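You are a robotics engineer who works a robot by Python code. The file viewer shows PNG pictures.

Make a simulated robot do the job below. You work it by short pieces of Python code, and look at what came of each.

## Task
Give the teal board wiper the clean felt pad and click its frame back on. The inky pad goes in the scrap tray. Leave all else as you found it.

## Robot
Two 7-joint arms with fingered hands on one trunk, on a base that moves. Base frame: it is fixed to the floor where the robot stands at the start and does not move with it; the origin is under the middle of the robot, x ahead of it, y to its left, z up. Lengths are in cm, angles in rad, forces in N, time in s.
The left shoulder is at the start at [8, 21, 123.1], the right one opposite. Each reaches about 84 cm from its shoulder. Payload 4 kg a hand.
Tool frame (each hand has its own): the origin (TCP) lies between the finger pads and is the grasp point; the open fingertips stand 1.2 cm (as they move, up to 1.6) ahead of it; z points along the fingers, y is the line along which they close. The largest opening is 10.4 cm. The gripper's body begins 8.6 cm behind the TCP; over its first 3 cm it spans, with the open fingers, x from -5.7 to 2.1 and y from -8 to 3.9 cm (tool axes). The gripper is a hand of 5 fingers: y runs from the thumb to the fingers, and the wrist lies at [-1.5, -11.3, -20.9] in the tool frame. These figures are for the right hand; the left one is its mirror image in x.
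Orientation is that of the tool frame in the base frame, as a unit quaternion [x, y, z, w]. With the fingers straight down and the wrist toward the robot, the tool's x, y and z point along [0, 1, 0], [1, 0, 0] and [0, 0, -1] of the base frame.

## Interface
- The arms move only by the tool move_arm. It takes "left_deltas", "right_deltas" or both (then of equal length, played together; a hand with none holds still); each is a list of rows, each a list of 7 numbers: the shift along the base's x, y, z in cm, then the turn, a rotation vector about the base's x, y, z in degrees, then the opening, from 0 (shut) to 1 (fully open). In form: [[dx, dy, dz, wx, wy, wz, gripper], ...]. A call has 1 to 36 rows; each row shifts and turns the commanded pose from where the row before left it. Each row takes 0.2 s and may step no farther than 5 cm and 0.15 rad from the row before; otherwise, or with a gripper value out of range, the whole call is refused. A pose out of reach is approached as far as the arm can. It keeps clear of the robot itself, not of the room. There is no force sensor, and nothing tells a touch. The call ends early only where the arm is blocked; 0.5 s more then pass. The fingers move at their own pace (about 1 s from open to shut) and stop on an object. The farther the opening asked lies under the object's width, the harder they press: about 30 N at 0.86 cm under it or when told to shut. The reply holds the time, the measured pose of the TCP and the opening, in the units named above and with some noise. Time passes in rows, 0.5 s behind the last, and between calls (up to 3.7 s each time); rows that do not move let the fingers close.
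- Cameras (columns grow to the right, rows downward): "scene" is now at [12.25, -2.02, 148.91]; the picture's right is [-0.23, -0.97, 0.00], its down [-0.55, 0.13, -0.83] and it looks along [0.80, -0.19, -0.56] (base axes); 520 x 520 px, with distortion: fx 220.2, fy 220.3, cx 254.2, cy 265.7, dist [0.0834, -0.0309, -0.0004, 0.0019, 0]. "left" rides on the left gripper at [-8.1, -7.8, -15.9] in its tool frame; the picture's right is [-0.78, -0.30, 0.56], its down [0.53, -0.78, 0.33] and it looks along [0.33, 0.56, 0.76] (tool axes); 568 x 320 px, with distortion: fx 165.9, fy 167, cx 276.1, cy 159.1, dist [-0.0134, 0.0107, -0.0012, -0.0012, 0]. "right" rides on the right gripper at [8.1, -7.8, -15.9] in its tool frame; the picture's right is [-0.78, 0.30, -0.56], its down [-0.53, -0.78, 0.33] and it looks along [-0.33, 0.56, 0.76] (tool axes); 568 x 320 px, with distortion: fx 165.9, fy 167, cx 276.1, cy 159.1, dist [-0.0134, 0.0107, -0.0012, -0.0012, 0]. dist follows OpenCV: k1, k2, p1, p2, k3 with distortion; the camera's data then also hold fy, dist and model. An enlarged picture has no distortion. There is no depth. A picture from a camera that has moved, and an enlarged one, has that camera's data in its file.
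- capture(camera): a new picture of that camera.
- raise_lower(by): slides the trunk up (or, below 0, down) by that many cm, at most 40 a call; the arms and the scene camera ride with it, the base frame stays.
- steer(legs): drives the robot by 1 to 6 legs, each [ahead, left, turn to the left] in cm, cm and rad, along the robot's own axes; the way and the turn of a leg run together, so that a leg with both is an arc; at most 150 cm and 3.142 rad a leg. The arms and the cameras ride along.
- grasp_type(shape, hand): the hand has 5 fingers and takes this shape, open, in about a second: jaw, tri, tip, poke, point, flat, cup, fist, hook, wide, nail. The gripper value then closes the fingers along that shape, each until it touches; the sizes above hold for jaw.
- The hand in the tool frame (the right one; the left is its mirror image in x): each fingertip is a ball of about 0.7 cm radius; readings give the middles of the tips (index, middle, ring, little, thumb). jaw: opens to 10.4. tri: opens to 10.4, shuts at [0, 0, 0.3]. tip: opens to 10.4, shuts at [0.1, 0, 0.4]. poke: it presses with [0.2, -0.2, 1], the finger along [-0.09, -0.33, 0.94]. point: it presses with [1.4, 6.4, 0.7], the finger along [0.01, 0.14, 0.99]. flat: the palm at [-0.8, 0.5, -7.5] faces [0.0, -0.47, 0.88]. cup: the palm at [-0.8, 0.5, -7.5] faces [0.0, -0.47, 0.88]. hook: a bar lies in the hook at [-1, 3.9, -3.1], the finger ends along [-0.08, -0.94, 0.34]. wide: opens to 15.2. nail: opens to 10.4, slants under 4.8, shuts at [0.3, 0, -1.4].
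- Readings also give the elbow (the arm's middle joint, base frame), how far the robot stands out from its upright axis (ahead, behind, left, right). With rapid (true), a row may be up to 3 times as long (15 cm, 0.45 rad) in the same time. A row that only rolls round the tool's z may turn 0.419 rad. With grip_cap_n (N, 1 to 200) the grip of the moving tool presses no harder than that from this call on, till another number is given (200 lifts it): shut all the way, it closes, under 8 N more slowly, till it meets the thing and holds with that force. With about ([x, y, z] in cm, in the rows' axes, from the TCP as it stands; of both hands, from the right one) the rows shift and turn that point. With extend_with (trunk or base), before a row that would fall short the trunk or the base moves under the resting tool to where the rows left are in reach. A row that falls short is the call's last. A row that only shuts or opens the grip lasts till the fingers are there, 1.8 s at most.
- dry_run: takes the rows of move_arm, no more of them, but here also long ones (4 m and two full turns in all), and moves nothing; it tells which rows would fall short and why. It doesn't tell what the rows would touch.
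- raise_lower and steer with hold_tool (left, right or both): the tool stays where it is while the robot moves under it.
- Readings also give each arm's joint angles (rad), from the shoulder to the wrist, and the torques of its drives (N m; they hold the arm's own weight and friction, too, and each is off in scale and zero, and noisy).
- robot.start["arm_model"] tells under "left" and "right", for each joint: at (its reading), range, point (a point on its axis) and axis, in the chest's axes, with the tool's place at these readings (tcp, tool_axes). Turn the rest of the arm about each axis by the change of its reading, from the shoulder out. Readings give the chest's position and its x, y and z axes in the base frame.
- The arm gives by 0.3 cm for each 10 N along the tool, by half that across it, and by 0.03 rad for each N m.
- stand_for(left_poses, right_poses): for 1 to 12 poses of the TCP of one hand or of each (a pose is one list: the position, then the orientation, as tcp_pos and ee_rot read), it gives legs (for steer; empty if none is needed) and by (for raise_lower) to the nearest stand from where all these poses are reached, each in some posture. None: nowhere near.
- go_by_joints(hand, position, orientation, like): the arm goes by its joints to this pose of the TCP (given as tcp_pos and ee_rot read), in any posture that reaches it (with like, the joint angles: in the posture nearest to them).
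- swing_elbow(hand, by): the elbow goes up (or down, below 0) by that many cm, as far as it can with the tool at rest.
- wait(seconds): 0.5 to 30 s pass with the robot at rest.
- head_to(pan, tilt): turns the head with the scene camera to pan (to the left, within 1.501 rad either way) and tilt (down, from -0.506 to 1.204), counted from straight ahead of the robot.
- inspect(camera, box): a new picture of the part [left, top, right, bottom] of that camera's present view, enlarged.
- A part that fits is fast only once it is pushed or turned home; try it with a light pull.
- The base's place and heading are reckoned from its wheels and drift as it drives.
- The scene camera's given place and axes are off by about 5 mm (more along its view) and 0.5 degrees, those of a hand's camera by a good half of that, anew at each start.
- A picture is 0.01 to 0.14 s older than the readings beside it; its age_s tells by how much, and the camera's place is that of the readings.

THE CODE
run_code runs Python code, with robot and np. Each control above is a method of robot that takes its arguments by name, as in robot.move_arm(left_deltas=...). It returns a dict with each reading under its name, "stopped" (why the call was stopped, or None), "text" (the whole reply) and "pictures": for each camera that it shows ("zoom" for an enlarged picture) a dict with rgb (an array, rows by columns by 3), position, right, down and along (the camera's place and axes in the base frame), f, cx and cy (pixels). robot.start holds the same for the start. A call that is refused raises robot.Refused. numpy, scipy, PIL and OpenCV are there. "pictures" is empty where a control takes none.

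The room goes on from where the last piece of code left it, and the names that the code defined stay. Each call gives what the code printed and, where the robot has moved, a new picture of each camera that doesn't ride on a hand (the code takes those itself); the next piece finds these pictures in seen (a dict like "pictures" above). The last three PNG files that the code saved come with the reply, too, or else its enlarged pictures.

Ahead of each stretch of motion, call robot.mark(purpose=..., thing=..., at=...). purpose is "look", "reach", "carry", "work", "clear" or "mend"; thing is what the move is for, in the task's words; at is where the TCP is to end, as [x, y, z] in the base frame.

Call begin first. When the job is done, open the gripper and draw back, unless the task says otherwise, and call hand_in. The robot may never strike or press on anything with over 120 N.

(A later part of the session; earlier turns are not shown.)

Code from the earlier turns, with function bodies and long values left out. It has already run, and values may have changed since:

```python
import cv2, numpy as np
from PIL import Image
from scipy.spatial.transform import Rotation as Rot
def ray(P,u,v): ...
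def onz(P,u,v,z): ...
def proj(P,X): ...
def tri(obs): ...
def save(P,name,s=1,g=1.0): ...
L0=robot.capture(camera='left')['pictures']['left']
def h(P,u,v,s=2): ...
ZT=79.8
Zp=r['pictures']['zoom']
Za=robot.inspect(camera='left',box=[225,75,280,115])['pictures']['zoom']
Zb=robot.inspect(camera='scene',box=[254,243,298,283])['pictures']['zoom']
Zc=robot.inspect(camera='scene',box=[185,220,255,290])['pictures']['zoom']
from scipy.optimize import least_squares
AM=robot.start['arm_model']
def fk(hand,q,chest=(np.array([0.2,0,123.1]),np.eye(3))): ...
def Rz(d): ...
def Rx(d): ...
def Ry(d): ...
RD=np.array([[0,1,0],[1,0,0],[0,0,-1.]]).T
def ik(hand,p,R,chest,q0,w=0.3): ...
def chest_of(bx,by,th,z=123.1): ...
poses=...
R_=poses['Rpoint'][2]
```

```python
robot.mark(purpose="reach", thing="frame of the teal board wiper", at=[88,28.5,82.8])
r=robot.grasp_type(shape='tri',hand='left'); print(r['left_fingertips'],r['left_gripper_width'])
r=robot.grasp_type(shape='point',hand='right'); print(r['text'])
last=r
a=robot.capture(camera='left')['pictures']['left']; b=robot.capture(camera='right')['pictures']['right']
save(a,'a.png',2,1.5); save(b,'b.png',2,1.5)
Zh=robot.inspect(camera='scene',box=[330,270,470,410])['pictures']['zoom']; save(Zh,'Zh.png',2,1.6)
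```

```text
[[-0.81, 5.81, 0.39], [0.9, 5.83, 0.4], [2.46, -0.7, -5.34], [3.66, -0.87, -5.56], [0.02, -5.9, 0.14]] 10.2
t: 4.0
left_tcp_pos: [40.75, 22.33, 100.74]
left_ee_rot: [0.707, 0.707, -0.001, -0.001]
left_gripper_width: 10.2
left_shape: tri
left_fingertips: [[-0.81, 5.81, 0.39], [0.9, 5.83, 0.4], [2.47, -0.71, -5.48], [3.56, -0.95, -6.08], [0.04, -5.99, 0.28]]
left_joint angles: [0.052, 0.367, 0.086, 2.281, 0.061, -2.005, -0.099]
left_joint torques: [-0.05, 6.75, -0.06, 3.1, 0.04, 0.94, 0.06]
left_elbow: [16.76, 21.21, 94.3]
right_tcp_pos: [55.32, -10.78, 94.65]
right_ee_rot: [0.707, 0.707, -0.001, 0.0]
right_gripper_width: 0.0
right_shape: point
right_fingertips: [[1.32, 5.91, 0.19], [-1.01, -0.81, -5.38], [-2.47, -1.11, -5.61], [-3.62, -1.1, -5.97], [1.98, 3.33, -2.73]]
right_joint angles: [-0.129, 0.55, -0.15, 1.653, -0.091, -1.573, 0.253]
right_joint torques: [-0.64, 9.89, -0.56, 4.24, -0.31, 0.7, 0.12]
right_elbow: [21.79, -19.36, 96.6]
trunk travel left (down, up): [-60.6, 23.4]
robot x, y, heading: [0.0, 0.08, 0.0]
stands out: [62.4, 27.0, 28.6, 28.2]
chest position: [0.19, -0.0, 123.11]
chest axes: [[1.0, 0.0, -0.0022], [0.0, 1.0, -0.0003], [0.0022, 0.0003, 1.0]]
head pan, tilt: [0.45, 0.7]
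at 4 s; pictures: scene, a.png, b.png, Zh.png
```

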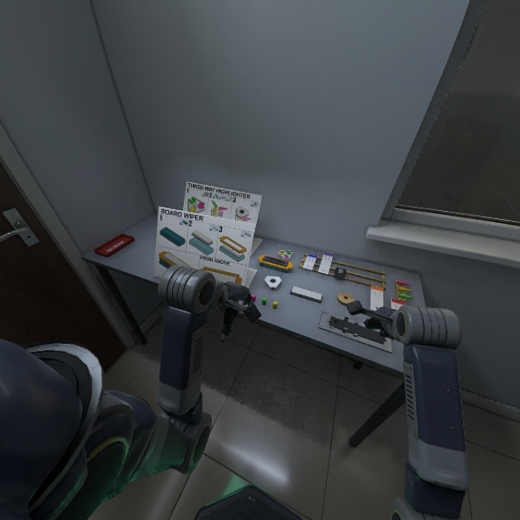

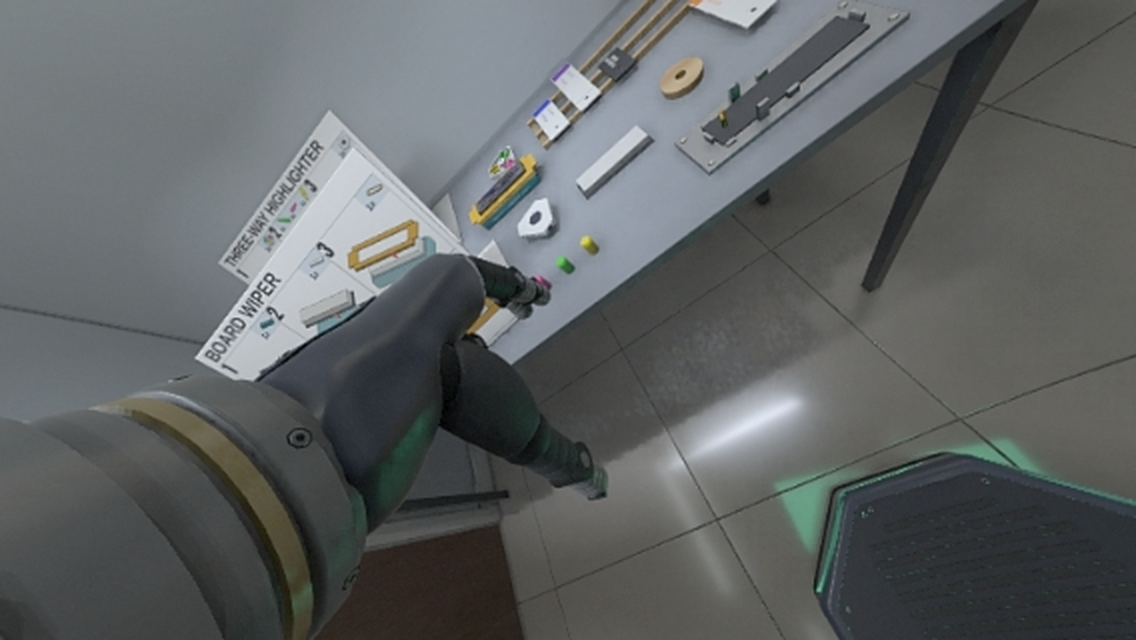

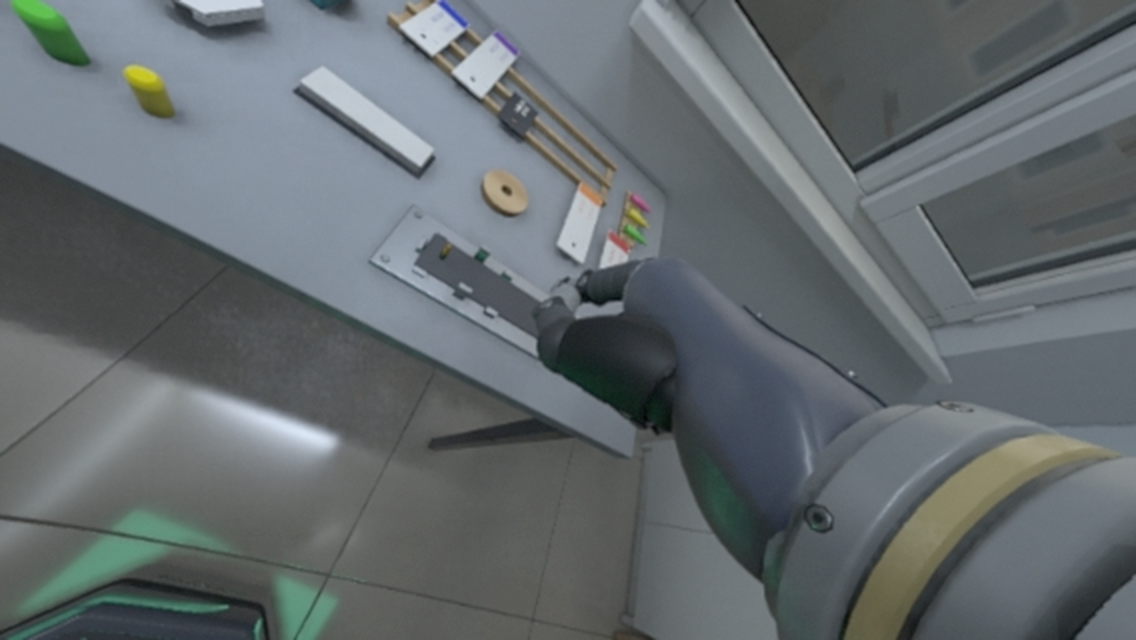

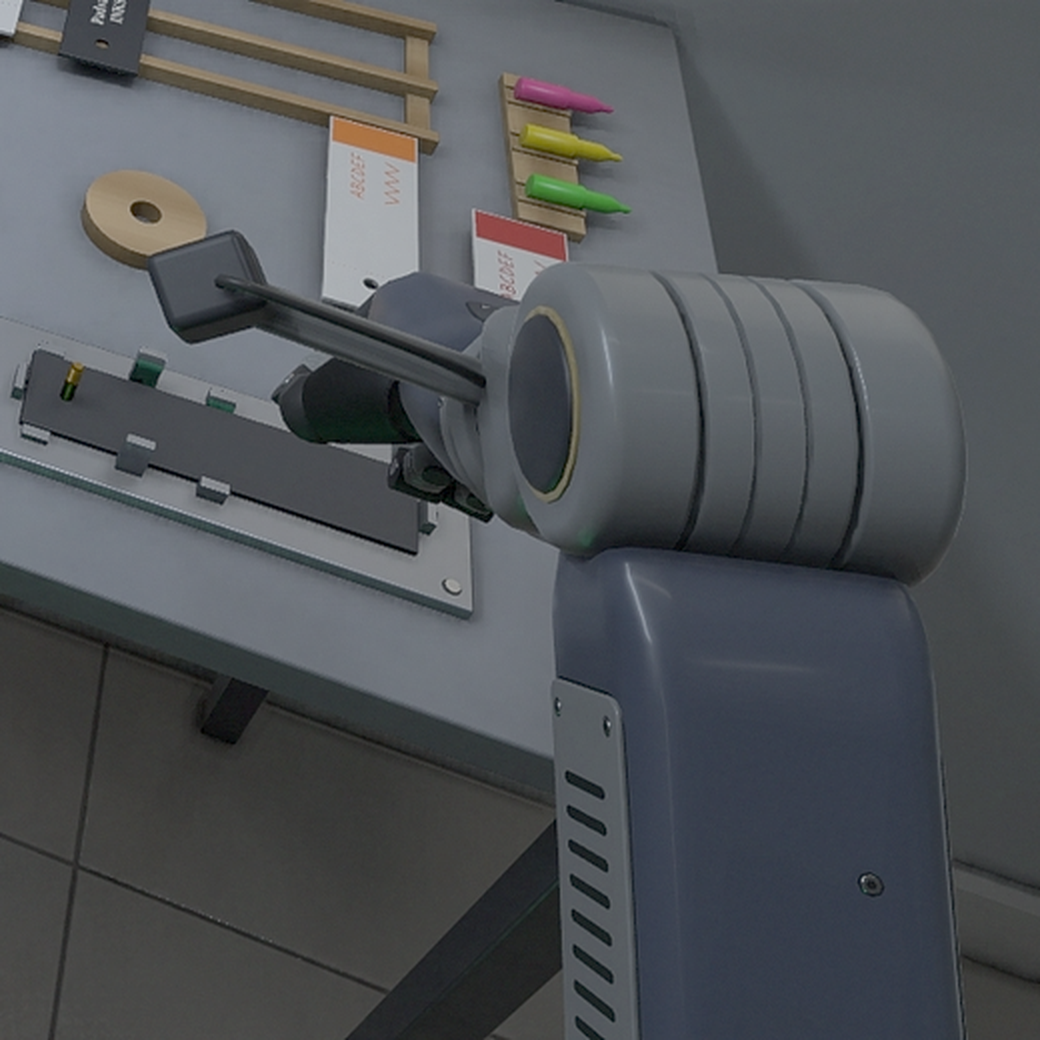

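```python
def pose(hand,r=None):
    r=r or last
    return np.array(r[hand+'_tcp_pos'],float), Rot.from_quat(r[hand+'_ee_rot']).as_matrix()
def ease(n):
    s=np.linspace(0,1,n+1); e=s*s*(3-2*s)
    return 0.35*s+0.65*e
def rows_path(p0,R0,way,g0,n=None,vmax=4.0,wmax=0.135):
    """way: list of (p,R,g); smooth path through the way points"""
    from scipy.interpolate import PchipInterpolator
    Ps=np.array([p0]+[w[0] for w in way],float); Rs=[R0]+[w[1] for w in way]; Gs=[g0]+[w[2] for w in way]
    rv=np.array([Rot.from_matrix(R@R0.T).as_rotvec() for R in Rs])
    d=[max(np.linalg.norm(Ps[i+1]-Ps[i])/vmax,np.linalg.norm(rv[i+1]-rv[i])/wmax,1e-3) for i in range(len(way))]
    T=np.r_[0,np.cumsum(d)]; 
    f=PchipInterpolator(T/T[-1],np.c_[Ps,rv,Gs])
    m=n or max(1,int(np.ceil(T[-1]*1.3)))
    while True:
        X=f(ease(m)); rows=[]
        for i in range(m):
            w=(Rot.from_rotvec(X[i+1,3:6])*Rot.from_rotvec(X[i,3:6]).inv()).as_rotvec()
            rows.append([*(X[i+1,:3]-X[i,:3]),*np.degrees(w),float(np.clip(X[i+1,6],0,1))])
        a=np.array(rows)
        if n or (np.linalg.norm(a[:,:3],axis=1).max()<4.9 and np.linalg.norm(a[:,3:6],axis=1).max()<8.5): break
        m+=1
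    return [[float(x) for x in r] for r in rows]
G={'left':1.0,'right':1.0}
def plan(left=None,right=None,**kw):
    ways={k:v for k,v in dict(left=left,right=right).items() if v}
    rs={k:rows_path(*pose(k),v,G[k],**kw) for k,v in ways.items()}
    n=max(len(v) for v in rs.values())
    kw2=dict(kw); kw2['n']=n
    return {k+'_deltas':rows_path(*pose(k),v,G[k],**kw2) for k,v in ways.items()}
def brief(r):
    print('t',r.get('t'),'stopped',r['stopped'])
    for k in ('left','right'):
        print(k,r[k+'_tcp_pos'],r[k+'_ee_rot'],'w',r[k+'_gripper_width'],'elbow',r[k+'_elbow'],'\n   q',r[k+'_joint angles'],'\n   tau',r[k+'_joint torques'],'\n   tips',r[k+'_fingertips'])
    print('base',r['robot x, y, heading'],'chest',r['chest position'],r['stands out'])
def run(pl,**kw):
    global last
    r=robot.move_arm(**pl,**kw); last=r
    for k in ('left','right'):
        if k+'_deltas' in pl: G[k]=pl[k+'_deltas'][-1][6]
    brief(r); return r
YAW=2.8
RL=Rz(YAW)@Rx(10)@RD
RP=Rz(YAW)@Rx(22)@Rz(90)@RD
def pre(p,R): return Rz(-20)@(np.array(p,float)-[34,2,0]), Rz(-20)@R
pl=plan(left=[(*pre([83,23,96],RL),0.76)],right=[(*pre([87,0,93],RP),1.0)])
print(len(pl['left_deltas']),robot.dry_run(**pl)['text'])
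```

```text
13 every row is in reach
left fingertips at the last pose, as now bent (base frame): [[58.5, 0.5, 95.6], [59.1, 2.1, 95.8], [52.9, 4.6, 101.9], [53.0, 5.6, 102.7], [47.4, 4.8, 95.8]]
right fingertips at the last pose, as now bent (base frame): [[49.6, -14.2, 95.1], [49.4, -22.8, 97.8], [50.7, -23.6, 97.9], [51.8, -24.1, 98.2], [48.0, -17.4, 96.8]]
at 4 s; pictures: scene
```

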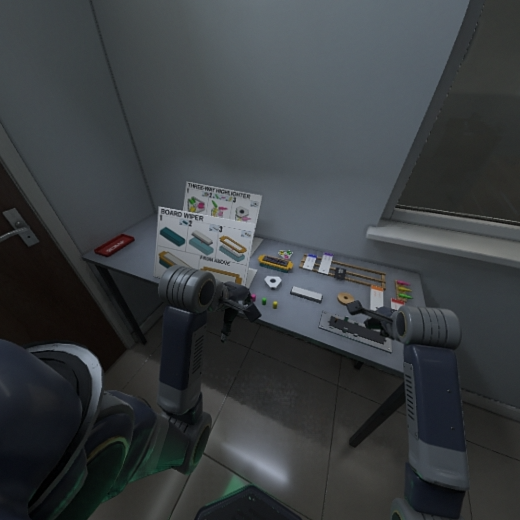

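```python
r=run(pl)
```

```text
t 7.8 stopped None
left [53.21, 2.97, 96.05] [0.802, 0.591, 0.071, -0.051] w 8.08 elbow [22.59, 16.98, 97.06] 
   q [-0.304, 0.593, -0.211, 1.649, -0.152, -1.614, 0.101] 
   tau [0.23, 10.32, 0.46, 5.15, -0.26, 0.83, 0.02] 
   tips [[-0.91, 4.71, 0.54], [0.93, 4.66, 0.35], [2.47, -0.71, -5.48], [3.72, -0.73, -6.17], [0.02, -4.69, 0.23]]
right [49.18, -19.69, 93.07] [0.146, 0.97, 0.191, 0.027] w 0.0 elbow [20.11, -26.01, 96.15] 
   q [0.394, 0.518, 0.047, 1.403, 1.07, -1.866, -1.333] 
   tau [-0.68, 9.25, -0.44, 4.28, 0.97, 0.15, 0.15] 
   tips [[1.28, 5.92, 0.35], [-1.03, -0.71, -5.75], [-2.52, -0.9, -6.33], [-3.71, -1.06, -6.66], [1.8, 3.11, -2.7]]
base [0.0, 0.08, 0.0] chest [0.35, -0.13, 123.13] [60.5, 27.0, 29.0, 43.3]
at 8 s; pictures: scene
```

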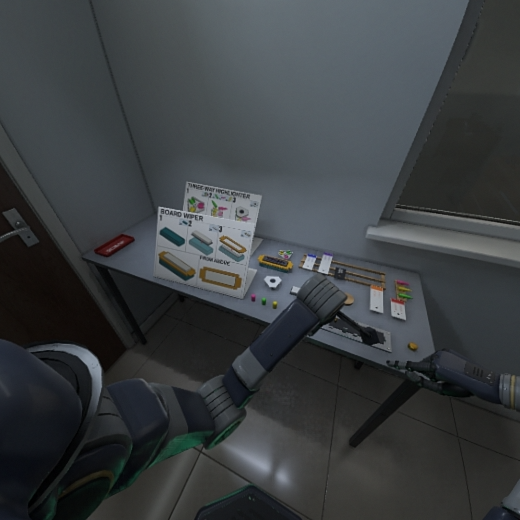

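```python
Zs=robot.inspect(camera='scene',box=[150,200,262,312])['pictures']['zoom']; save(Zs,'Zs.png',2,1.5)
print(onz(*h(Zs,0,0),ZT))
robot.mark(purpose="reach", thing="frame of the teal board wiper", at=[83,23,96])
r=robot.steer(legs=[[34.0,-4.0,0.349]]); last=r; brief(r)
```

```text
[117.95 140.    79.8 ]
t 10.4 stopped None
left [82.49, 22.88, 96.21] [0.687, 0.721, 0.062, -0.062] w 8.08 elbow [49.16, 25.33, 97.25] 
   q [-0.304, 0.592, -0.213, 1.653, -0.152, -1.616, 0.103] 
   tau [0.57, 11.37, 0.84, 4.64, -0.22, 0.99, 0.01] 
   tips [[-0.91, 4.71, 0.54], [0.93, 4.66, 0.35], [2.47, -0.71, -5.48], [3.72, -0.73, -6.17], [0.02, -4.69, 0.23]]
right [86.67, 0.09, 93.19] [-0.024, 0.981, 0.194, -0.005] w 0.0 elbow [61.53, -15.39, 96.07] 
   q [0.396, 0.517, 0.047, 1.407, 1.072, -1.868, -1.332] 
   tau [-0.92, 9.89, -0.83, 4.0, 0.87, 0.26, 0.1] 
   tips [[1.28, 5.92, 0.35], [-1.03, -0.71, -5.75], [-2.52, -0.9, -6.33], [-3.71, -1.06, -6.66], [1.8, 3.11, -2.7]]
base [33.49, 1.8, 0.35] chest [34.0, 1.97, 123.18] [60.3, 27.0, 29.0, 43.3]
at 10 s; pictures: scene, Zs.png
```

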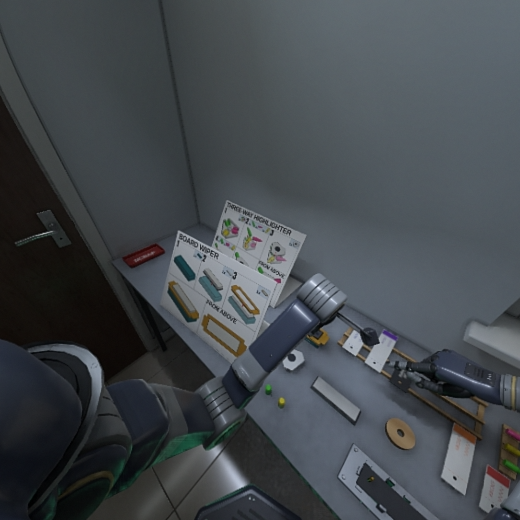

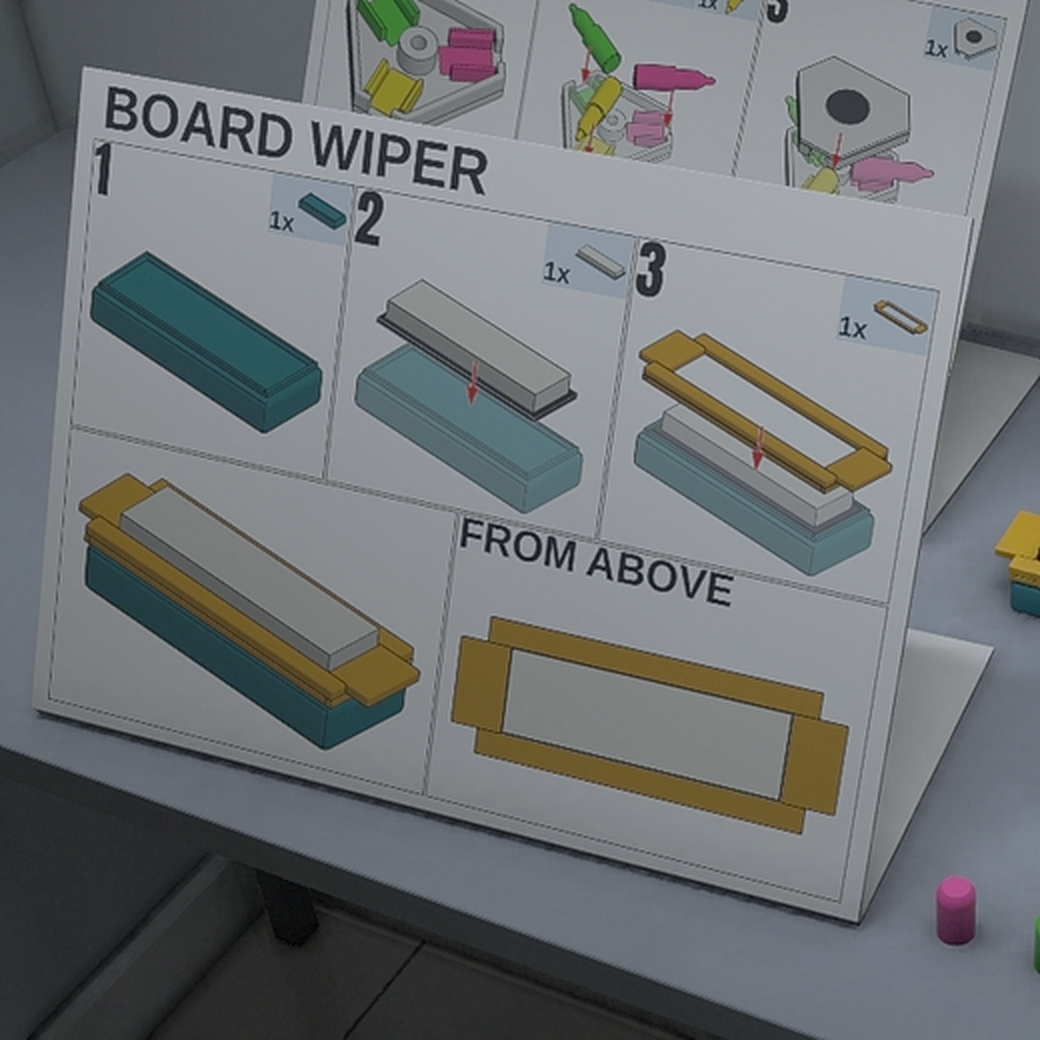

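```python
S2=seen['scene']
L1=robot.capture(camera='left')['pictures']['left']; R1=robot.capture(camera='right')['pictures']['right']
save(L1,'a.png',2,1.3); save(R1,'b.png',2,1.3)
Zs2=robot.inspect(camera='scene',box=[220,260,370,410])['pictures']['zoom']; save(Zs2,'Zs2.png',2,1.4)
```

```text
at 10 s; pictures: a.png, b.png, Zs2.png
```

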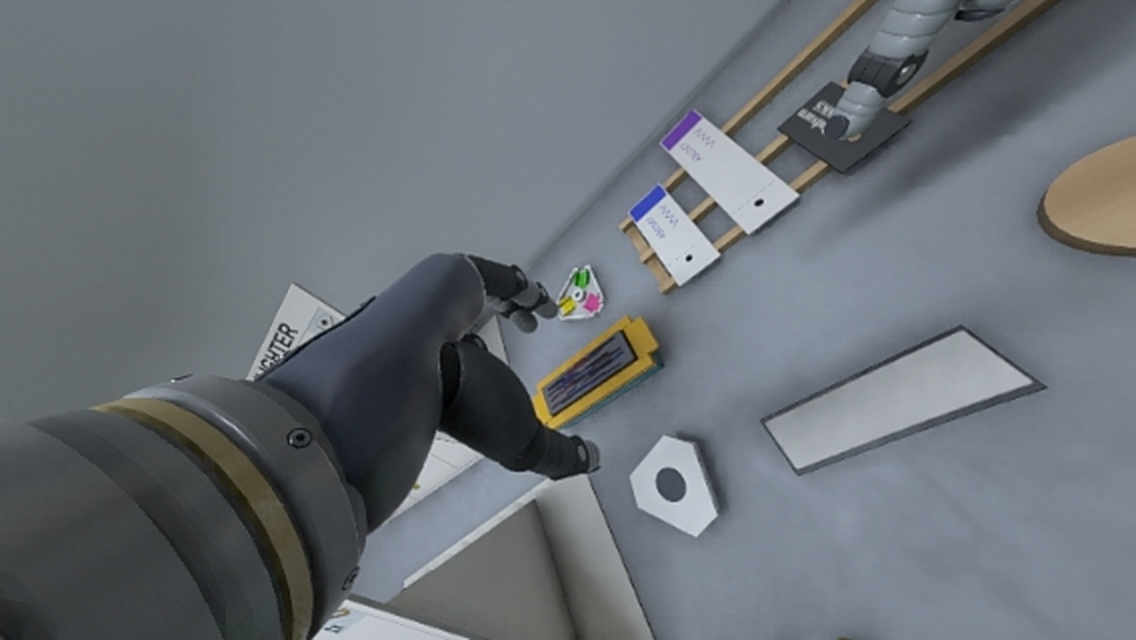

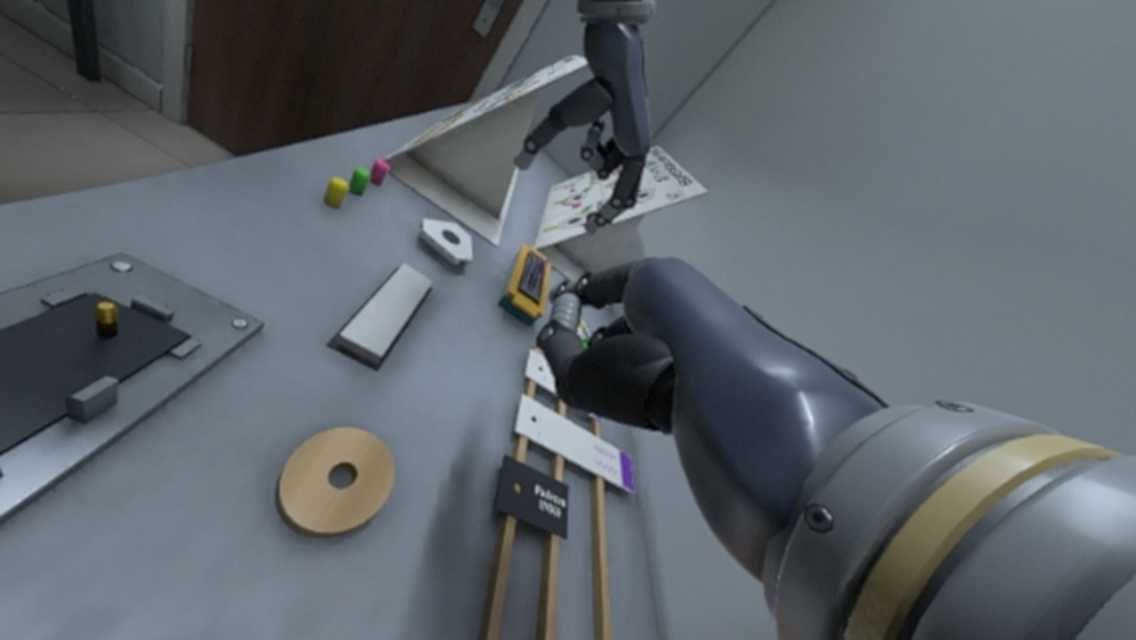

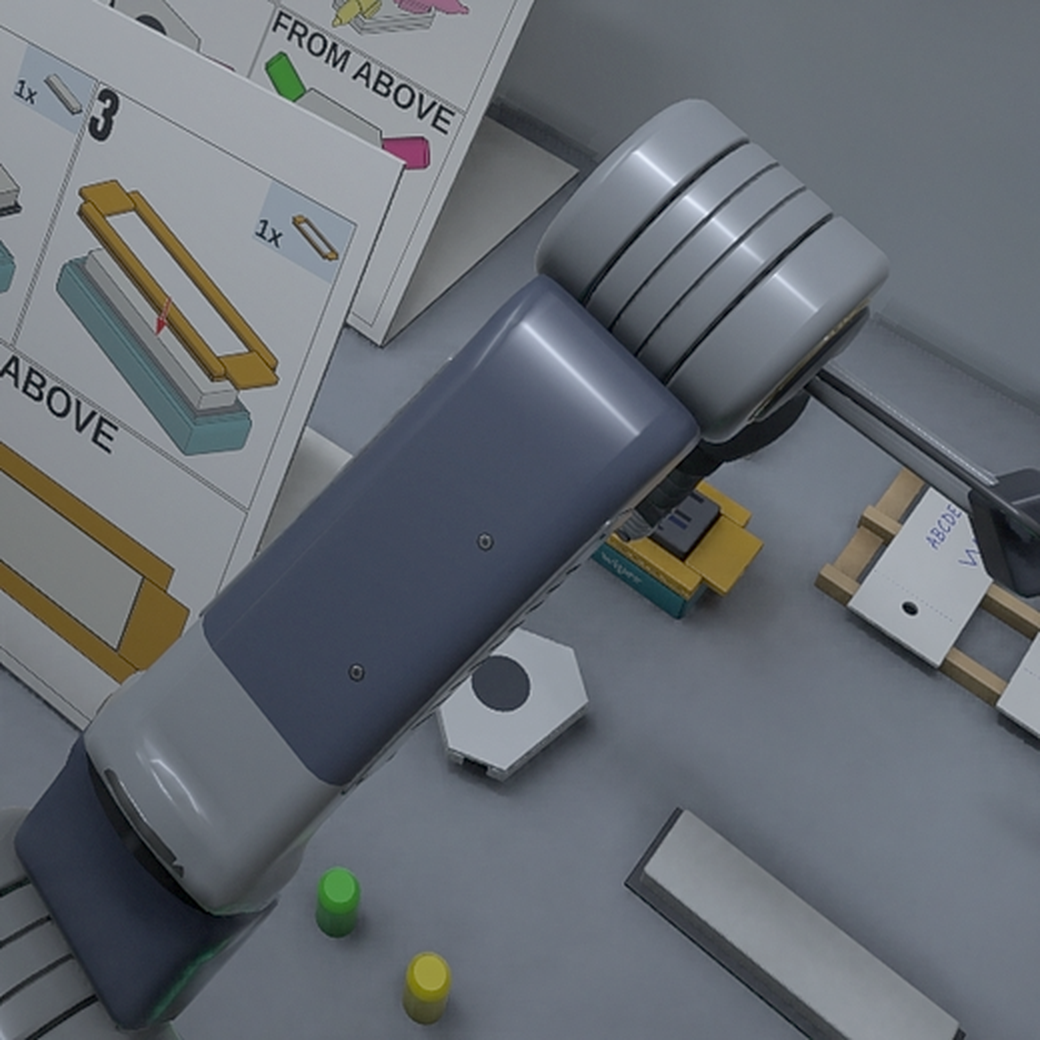

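```python
ZL1=robot.inspect(camera='left',box=[250,152,350,218])['pictures']['zoom']; save(ZL1,'a.png',2,1.3)
ZR1=robot.inspect(camera='right',box=[225,115,305,168])['pictures']['zoom']; save(ZR1,'b.png',2,1.4)
ZL1p=robot.inspect(camera='left',box=[370,152,535,245])['pictures']['zoom']; save(ZL1p,'c.png',2,1.2)
ZR1p=robot.inspect(camera='right',box=[145,125,245,190])['pictures']['zoom']
```

```text
at 10 s; pictures: a.png, b.png, c.png
```

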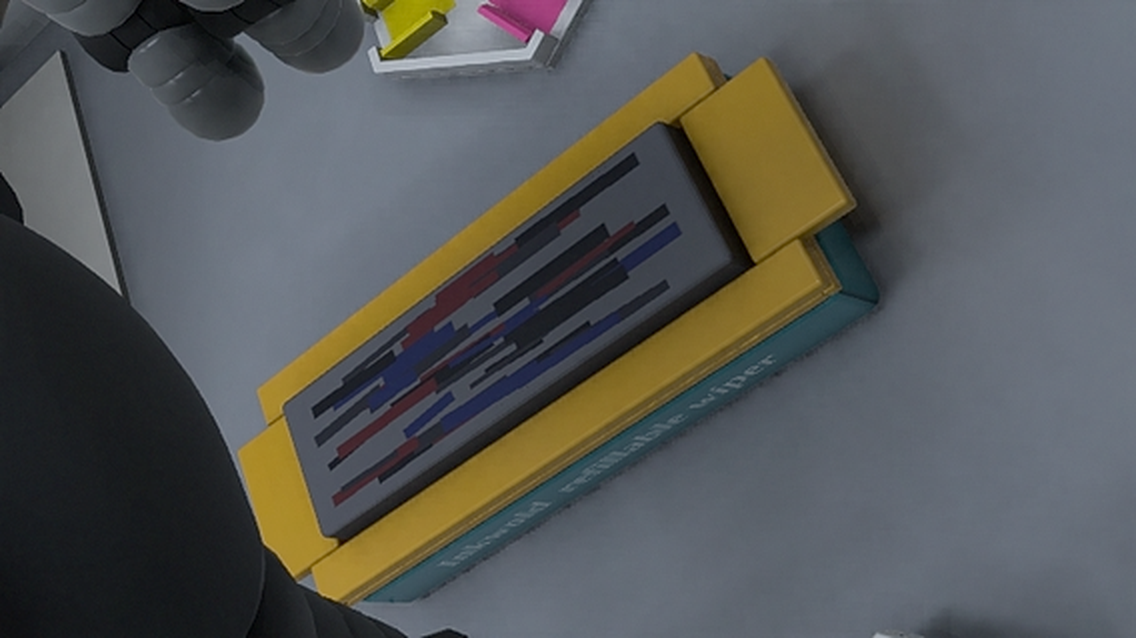

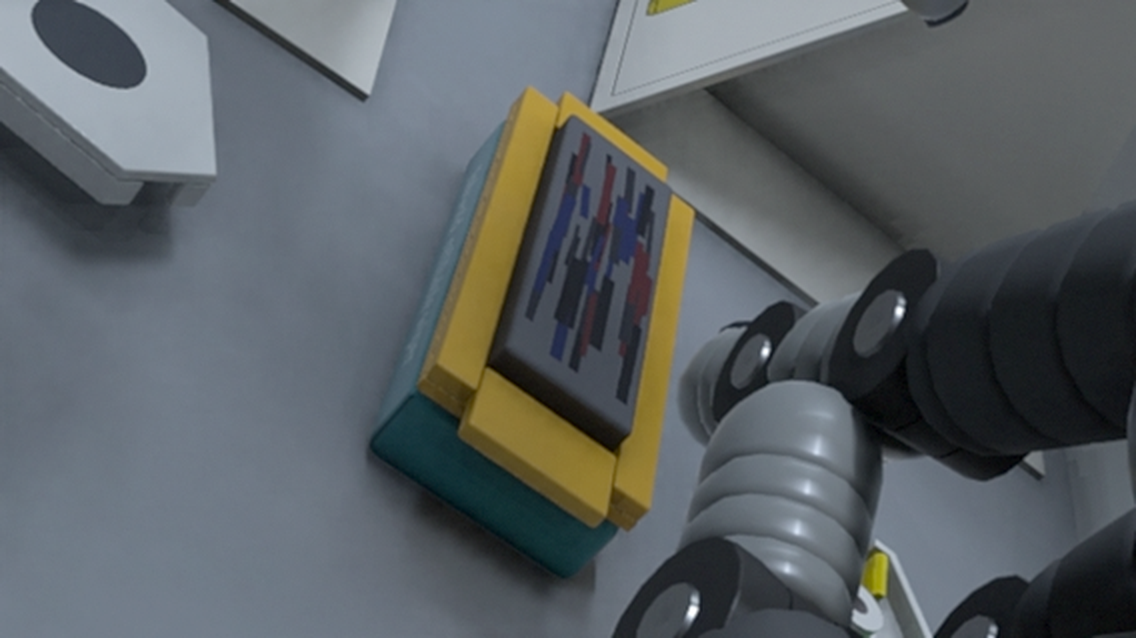

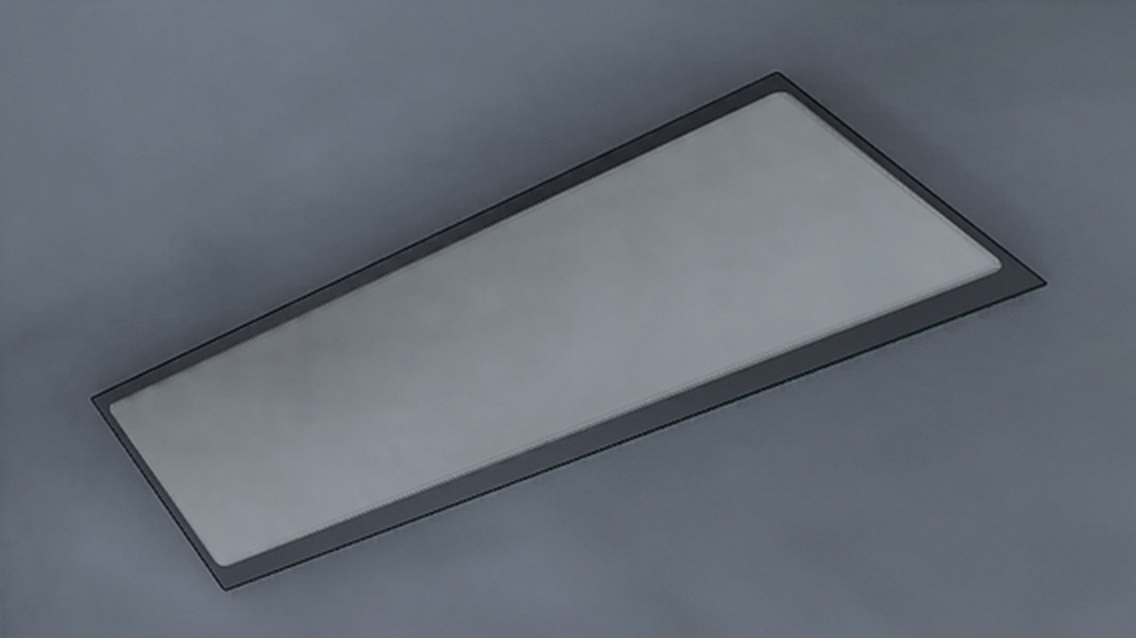

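```python
save(ZR1p,'d.png',2,1.3)
```

```text
at 10 s; pictures: d.png
```

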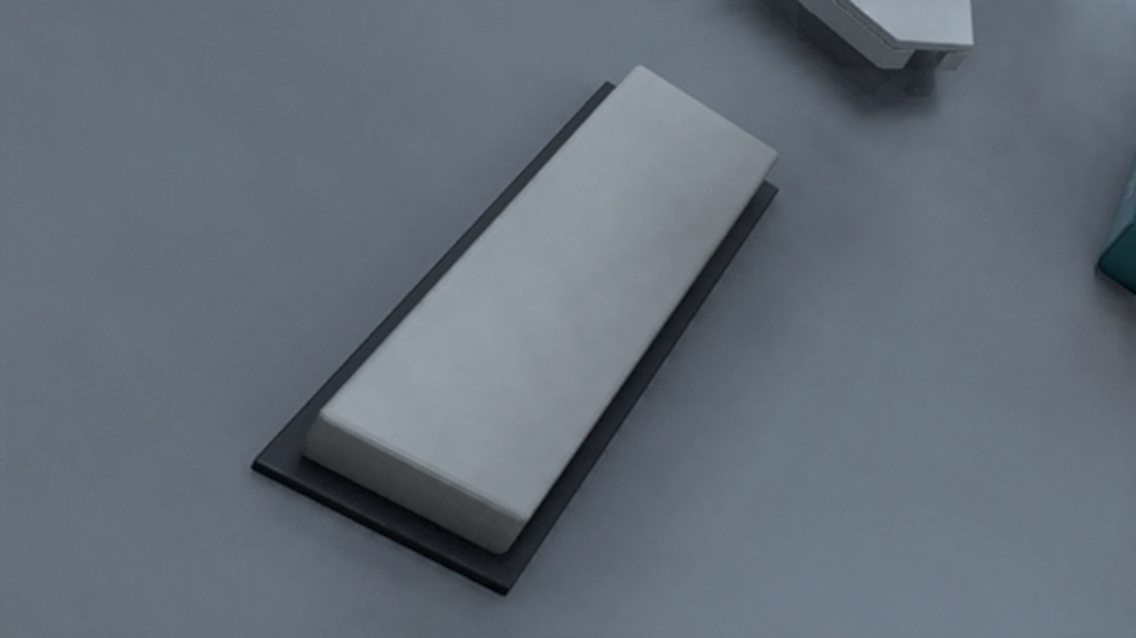

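```python
p2={
'rail near R top':[h(ZL1,799,239),h(ZR1,438,363)],
'rail near R skirt bottom':[h(ZL1,841,290),h(ZR1,417,388)],
'rail far R top':[h(ZL1,696,53),h(ZR1,650,508)],
'rail near L top':[h(ZL1,312,568),h(ZR1,530,86)],
'rail far L top':[h(ZL1,257,391),h(ZR1,695,209)],
'tab R near top':[h(ZL1,846,198),h(ZR1,466,424)],
'tab R far top':[h(ZL1,765,57),h(ZR1,606,515)],
'tab L far top':[h(ZL1,238,452),h(ZR1,667,168)],
'ink near R':[h(ZL1,733,259),h(ZR1,503,345)],
'ink far R':[h(ZL1,661,121),h(ZR1,630,433)],
'ink near L':[h(ZL1,324,538),h(ZR1,573,114)],
'ink far L':[h(ZL1,283,404),h(ZR1,672,187)],
'body bottom near R':[h(ZL1,879,303),h(ZR1,370,446)],
'mark1':[h(ZL1,668,285),h(ZR1,528,318)],
'mark2':[h(ZL1,637,158),h(ZR1,621,402)],
'pad base NR':[h(ZL1p,1046,284),h(ZR1p,252,463)],
'pad base FR':[h(ZL1p,778,72),h(ZR1p,507,590)],
'pad base NL':[h(ZL1p,225,589),h(ZR1p,608,82)],
'pad base FL':[h(ZL1p,92,399),h(ZR1p,778,189)],
'pad top NR':[h(ZL1p,1004,268),h(ZR1p,319,412)],
'pad top FR':[h(ZL1p,782,88),h(ZR1p,525,521)],
'pad top NL':[h(ZL1p,222,570),h(ZR1p,639,64)],
'pad top FL':[h(ZL1p,108,406),h(ZR1p,779,154)],
}
X2={}
for k,v in p2.items(): X2[k],e=tri(v); print(k,X2[k],e)
print('sheet corner',tri([h(Zs2,405,165),h(Zs,971,217),h(L0,353,148)]),tri([h(Zs2,405,165),h(R1,590,62)]))
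print('sheet bottom',onz(*h(Zs,860,921),ZT),onz(*h(R1,388,160),ZT),onz(*h(R1,497,245),ZT))
```

```text
rail near R top [85.83 22.23 83.06] [0.54, 0.54]
rail near R skirt bottom [85.5  22.5  81.87] [0.09, 0.09]
rail far R top [91.1  22.75 82.68] [0.04, 0.04]
rail near L top [85.11 35.71 83.31] [0.48, 0.48]
rail far L top [90.36 36.62 82.84] [0.01, 0.01]
tab R near top [86.62 21.32 82.63] [0.16, 0.16]
tab R far top [90.12 21.5  82.67] [0.05, 0.05]
tab L far top [89.26 37.74 82.82] [0.03, 0.03]
ink near R [86.49 23.58 83.36] [0.12, 0.12]
ink far R [89.89 23.79 83.33] [0.06, 0.06]
ink near L [85.98 35.23 83.44] [0.04, 0.04]
ink far L [89.24 35.28 83.55] [0.06, 0.06]
body bottom near R [85.6  22.67 79.83] [0.12, 0.12]
mark1 [86.74 25.01 83.45] [0.08, 0.08]
mark2 [89.47 24.57 83.38] [0.06, 0.06]
pad base NR [74.6   4.84 79.6 ] [0.31, 0.31]
pad base FR [78.81  5.09 79.61] [0.28, 0.28]
pad base NL [73.98 17.44 79.92] [0.25, 0.25]
pad base FL [78.12 17.7  79.89] [0.21, 0.21]
pad top NR [74.97  5.32 80.87] [0.3, 0.3]
pad top FR [78.41  5.49 80.86] [0.28, 0.28]
pad top NL [74.36 17.09 81.09] [0.22, 0.22]
pad top FL [77.75 17.27 81.08] [0.22, 0.22]
sheet corner (array([ 76.55,  34.89, 106.88]), [0.17, 0.27, 0.3]) (array([ 77.07,  35.34, 106.38]), [0.23, 0.23])
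sheet bottom [62.94 33.84 79.8 ] [61.93 36.65 79.8 ] [81.41 36.33 79.8 ]
at 10 s; pictures: none, as the robot has not moved
```

```python
def tips(hand,r=None):
    r=r or last; p,R=pose(hand,r); return np.array(r[hand+'_fingertips'])@R.T+p
def overlay(P,name,circles=(),lines=(),s=2,g=1.3,rad=0.7):
    im=(np.clip(P['rgb']/255.,0,1)**(1/g)*255).astype(np.uint8)
    im=np.array(Image.fromarray(im).resize((im.shape[1]*s,im.shape[0]*s),Image.LANCZOS))
    for X in circles:
        d=(X-P['position'])@P['along']
        if d<1: continue
        u=(proj(P,X)[0]+.5)*s-.5
        if np.abs(u).max()<1e4: cv2.circle(im,(int(u[0]*16),int(u[1]*16)),int(rad*P['f']/d*s*16),(255,0,0),1,cv2.LINE_AA,4)
    for L in lines:
        U=(proj(P,L)+.5)*s-.5
        cv2.polylines(im,[np.clip(U*16,-1e6,1e6).astype(np.int32)],True,(0,255,0),1,cv2.LINE_AA,4)
    Image.fromarray(im).save(name)
Zt=robot.inspect(camera='left',box=[215,120,335,245])['pictures']['zoom']
overlay(Zt,'a.png',circles=tips('left'))
YAW=2.9; WC=np.array([87.9,29.47,0]); 
def wp(a,b,z): return WC+Rz(YAW)@np.array([a,b,0])+[0,0,z]
RL=Rz(YAW)@Rx(8)@RD
RP=Rz(YAW)@Rx(22)@Rz(90)@RD
tipR=np.array(last['right_fingertips'][0])
pL=wp(0,-0.7,82.6)
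for b in (-2.2,-3.0):
    pR=wp(0,b,83.4+0.7)-RP@tipR
    pl=plan(left=[(pL+[0,0,5],RL,0.76),(pL,RL,0.76)],right=[(pR+[0,-3,3],RP,1),(pR,RP,1)])
    print(b,len(pl['left_deltas']),robot.dry_run(**pl)['text'])
```

```text
-2.2 9 every row is in reach
left fingertips at the last pose, as now bent (base frame): [[92.9, 28.3, 81.9], [92.7, 30.0, 82.2], [87.4, 30.5, 88.3], [87.2, 31.6, 89.2], [83.5, 28.7, 82.2]]
right fingertips at the last pose, as now bent (base frame): [[88.1, 27.3, 84.0], [90.8, 19.1, 87.1], [92.3, 18.7, 87.6], [93.5, 18.5, 88.0], [87.8, 23.6, 85.8]]
-3.0 8 every row is in reach
left fingertips at the last pose, as now bent (base frame): [[92.9, 28.3, 81.9], [92.7, 30.1, 82.2], [87.4, 30.6, 88.3], [87.2, 31.6, 89.2], [83.4, 28.7, 82.2]]
right fingertips at the last pose, as now bent (base frame): [[88.1, 26.5, 84.0], [90.9, 18.2, 87.1], [92.4, 17.9, 87.6], [93.6, 17.7, 87.9], [87.8, 22.7, 85.7]]
at 10 s; pictures: scene, a.png
```

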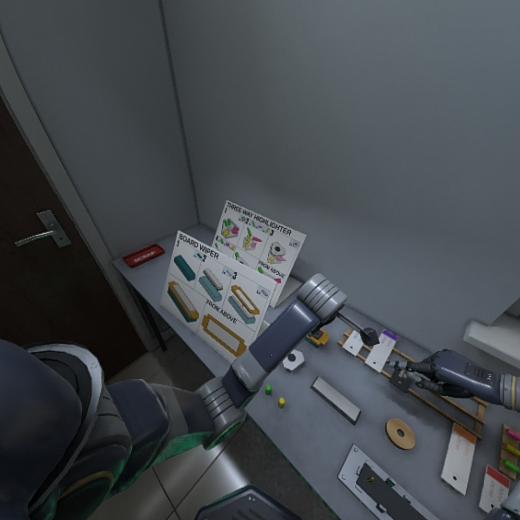

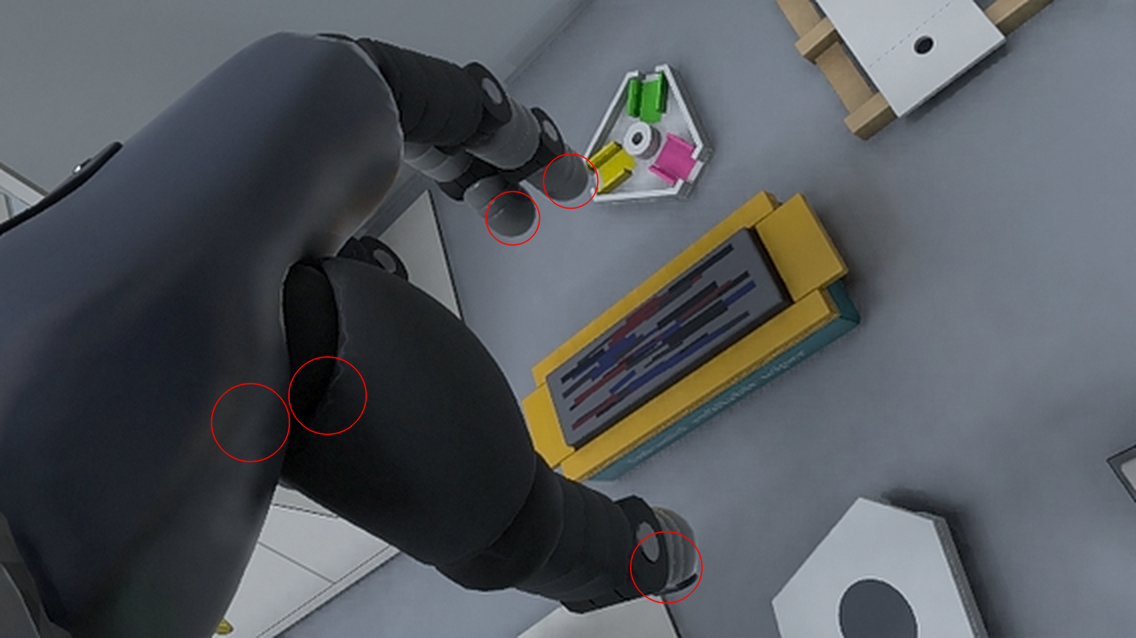

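```python
pR=wp(0,-2.4,83.4+0.7)-RP@tipR
robot.mark(purpose="reach", thing="frame of the teal board wiper", at=[float(x) for x in pL])
pl=plan(left=[(pL+[-0.7,-0.8,6.5],RL,0.76),(pL+[-0.2,0,2.2],RL,0.74)],right=[(pR+[0,-5,3.5],RP,1)])
r=run(pl)
print(tips('left'),tips('right'))
L2=robot.capture(camera='left')['pictures']['left']; R2=robot.capture(camera='right')['pictures']['right']
ZL2=robot.inspect(camera='left',box=[225,125,385,240])['pictures']['zoom']
ZR2=robot.inspect(camera='right',box=[170,70,340,190])['pictures']['zoom']
frame_top=[wp(-2.8,-6.9,82.7),wp(2.8,-6.9,82.7),wp(2.8,6.9,82.7),wp(-2.8,6.9,82.7)]
felt_top=[wp(-1.7,-5.85,83.4),wp(1.7,-5.85,83.4),wp(1.7,5.85,83.4),wp(-1.7,5.85,83.4)]
overlay(ZL2,'a.png',circles=[*tips('left')[[0,1,4]],*tips('right')[[0,4]]],lines=[frame_top,felt_top])
overlay(ZR2,'b.png',circles=[*tips('left')[[0,1,4]],*tips('right')[[0,4]]],lines=[frame_top,felt_top])
save(L2,'c.png',2,1.3)
```

```text
t 12.2 stopped None
left [87.81, 28.92, 84.77] [0.689, 0.721, 0.049, -0.05] w 7.9 elbow [47.75, 26.87, 96.36] 
   q [-0.192, 0.545, -0.155, 1.283, -0.07, -1.175, 0.009] 
   tau [-0.19, 11.47, 0.34, 6.27, -0.21, 0.97, 0.07] 
   tips [[-0.98, 4.61, 0.5], [0.93, 4.66, 0.35], [2.47, -0.71, -5.48], [3.72, -0.73, -6.17], [-0.03, -4.53, 0.29]]
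right [89.45, 16.62, 85.65] [-0.026, 0.982, 0.188, -0.006] w 0.0 elbow [63.59, -10.45, 97.48] 
   q [0.075, 0.606, -0.045, 1.021, 1.025, -1.379, -1.384] 
   tau [-0.27, 10.7, -0.06, 5.07, 1.06, 0.13, 0.08] 
   tips [[1.28, 5.92, 0.35], [-1.03, -0.71, -5.75], [-2.52, -0.9, -6.33], [-3.71, -1.06, -6.66], [1.8, 3.11, -2.7]]
base [33.51, 1.81, 0.35] chest [34.09, 2.12, 123.15] [67.4, 27.0, 28.5, 28.8]
[[92.46 28.23 84.15]
 [92.42 30.1  84.56]
 [87.01 30.57 90.54]
 [86.94 31.71 91.4 ]
 [83.28 28.73 84.47]] [[87.88 22.17 87.51]
 [90.64 13.9  90.73]
 [92.15 13.58 91.19]
 [93.35 13.38 91.44]
 [87.56 18.41 89.31]]
at 12 s; pictures: scene, a.png, b.png, c.png
```

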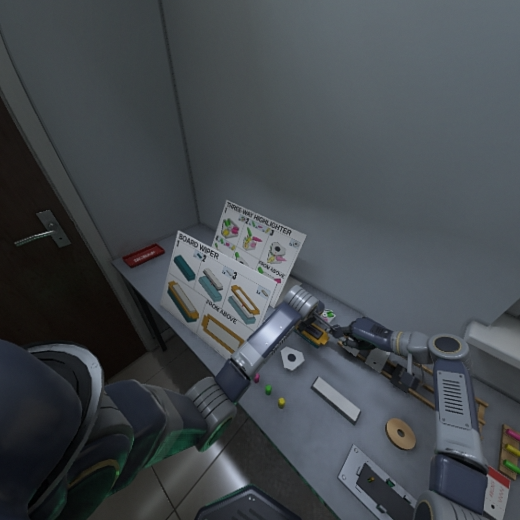

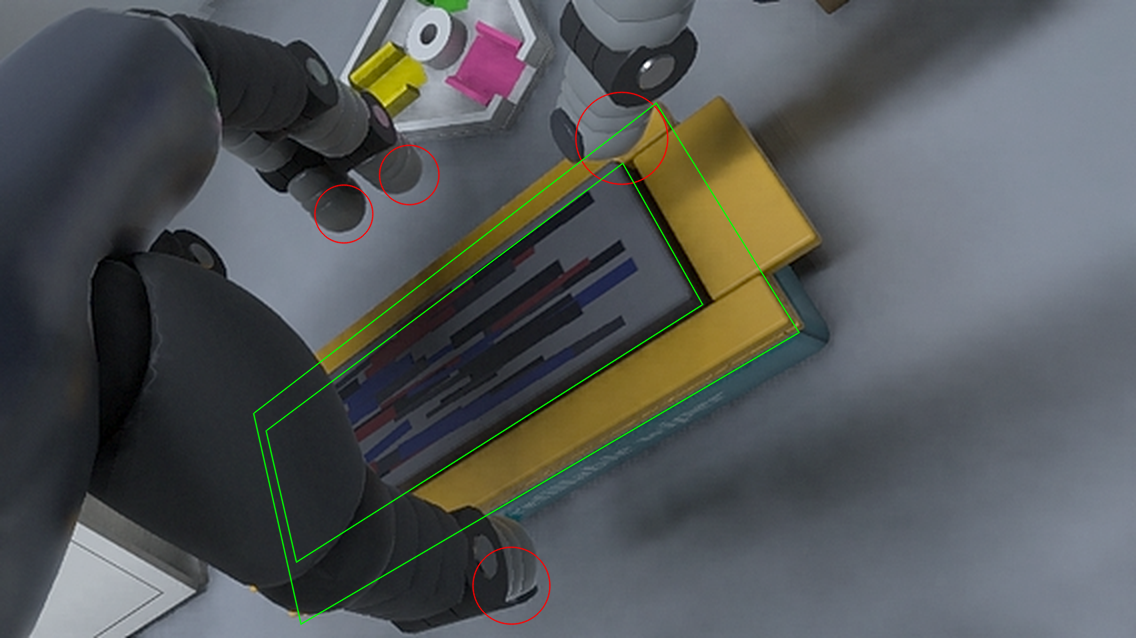

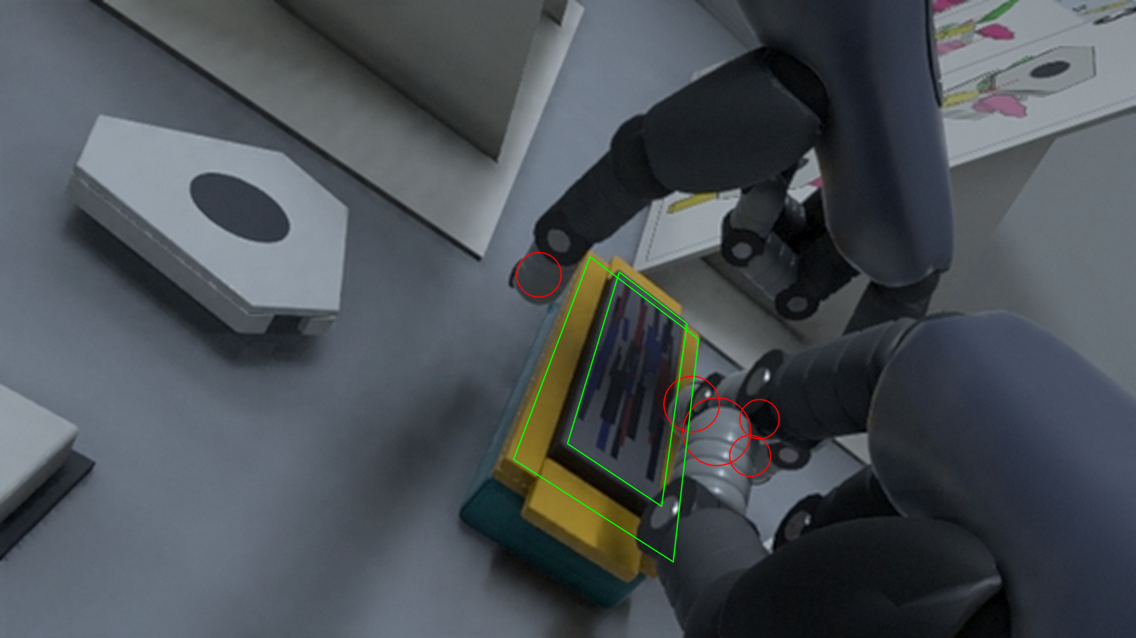

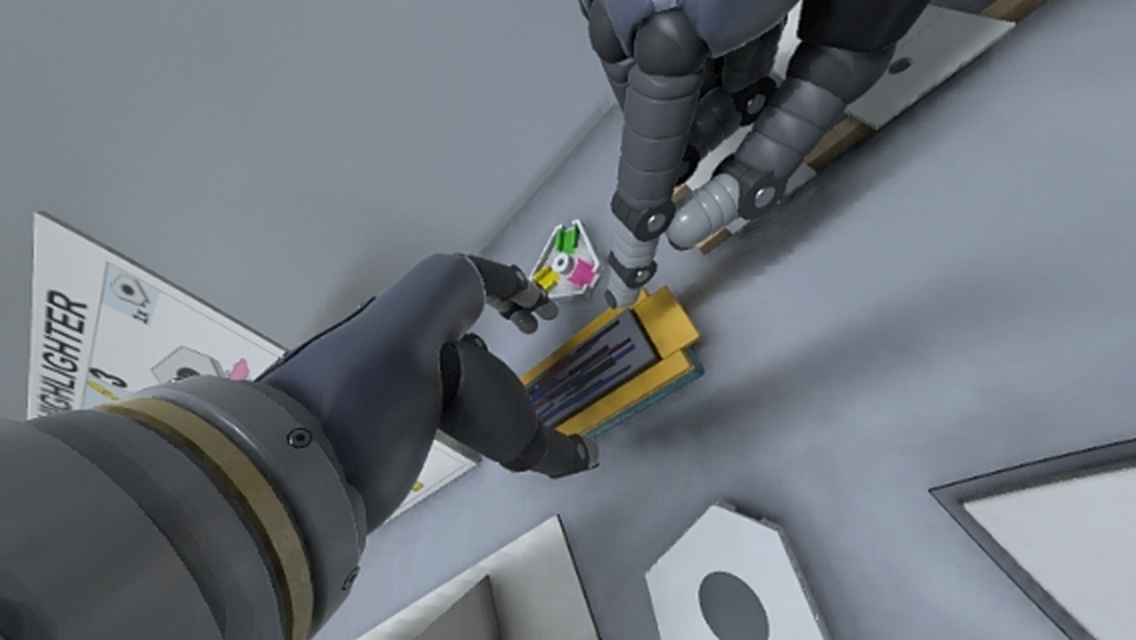

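```python
ZL2b=robot.inspect(camera='left',box=[262,138,358,212])['pictures']['zoom']; save(ZL2b,'a.png',2,1.4)
ZR2b=robot.inspect(camera='right',box=[215,112,310,188])['pictures']['zoom']; save(ZR2b,'b.png',2,1.5)
save(ZR2,'c.png',2,1.4)
print(ZL2b['f'],ZR2b['f'])
```

```text
716.1 700.1
at 12 s; pictures: a.png, b.png, c.png
```

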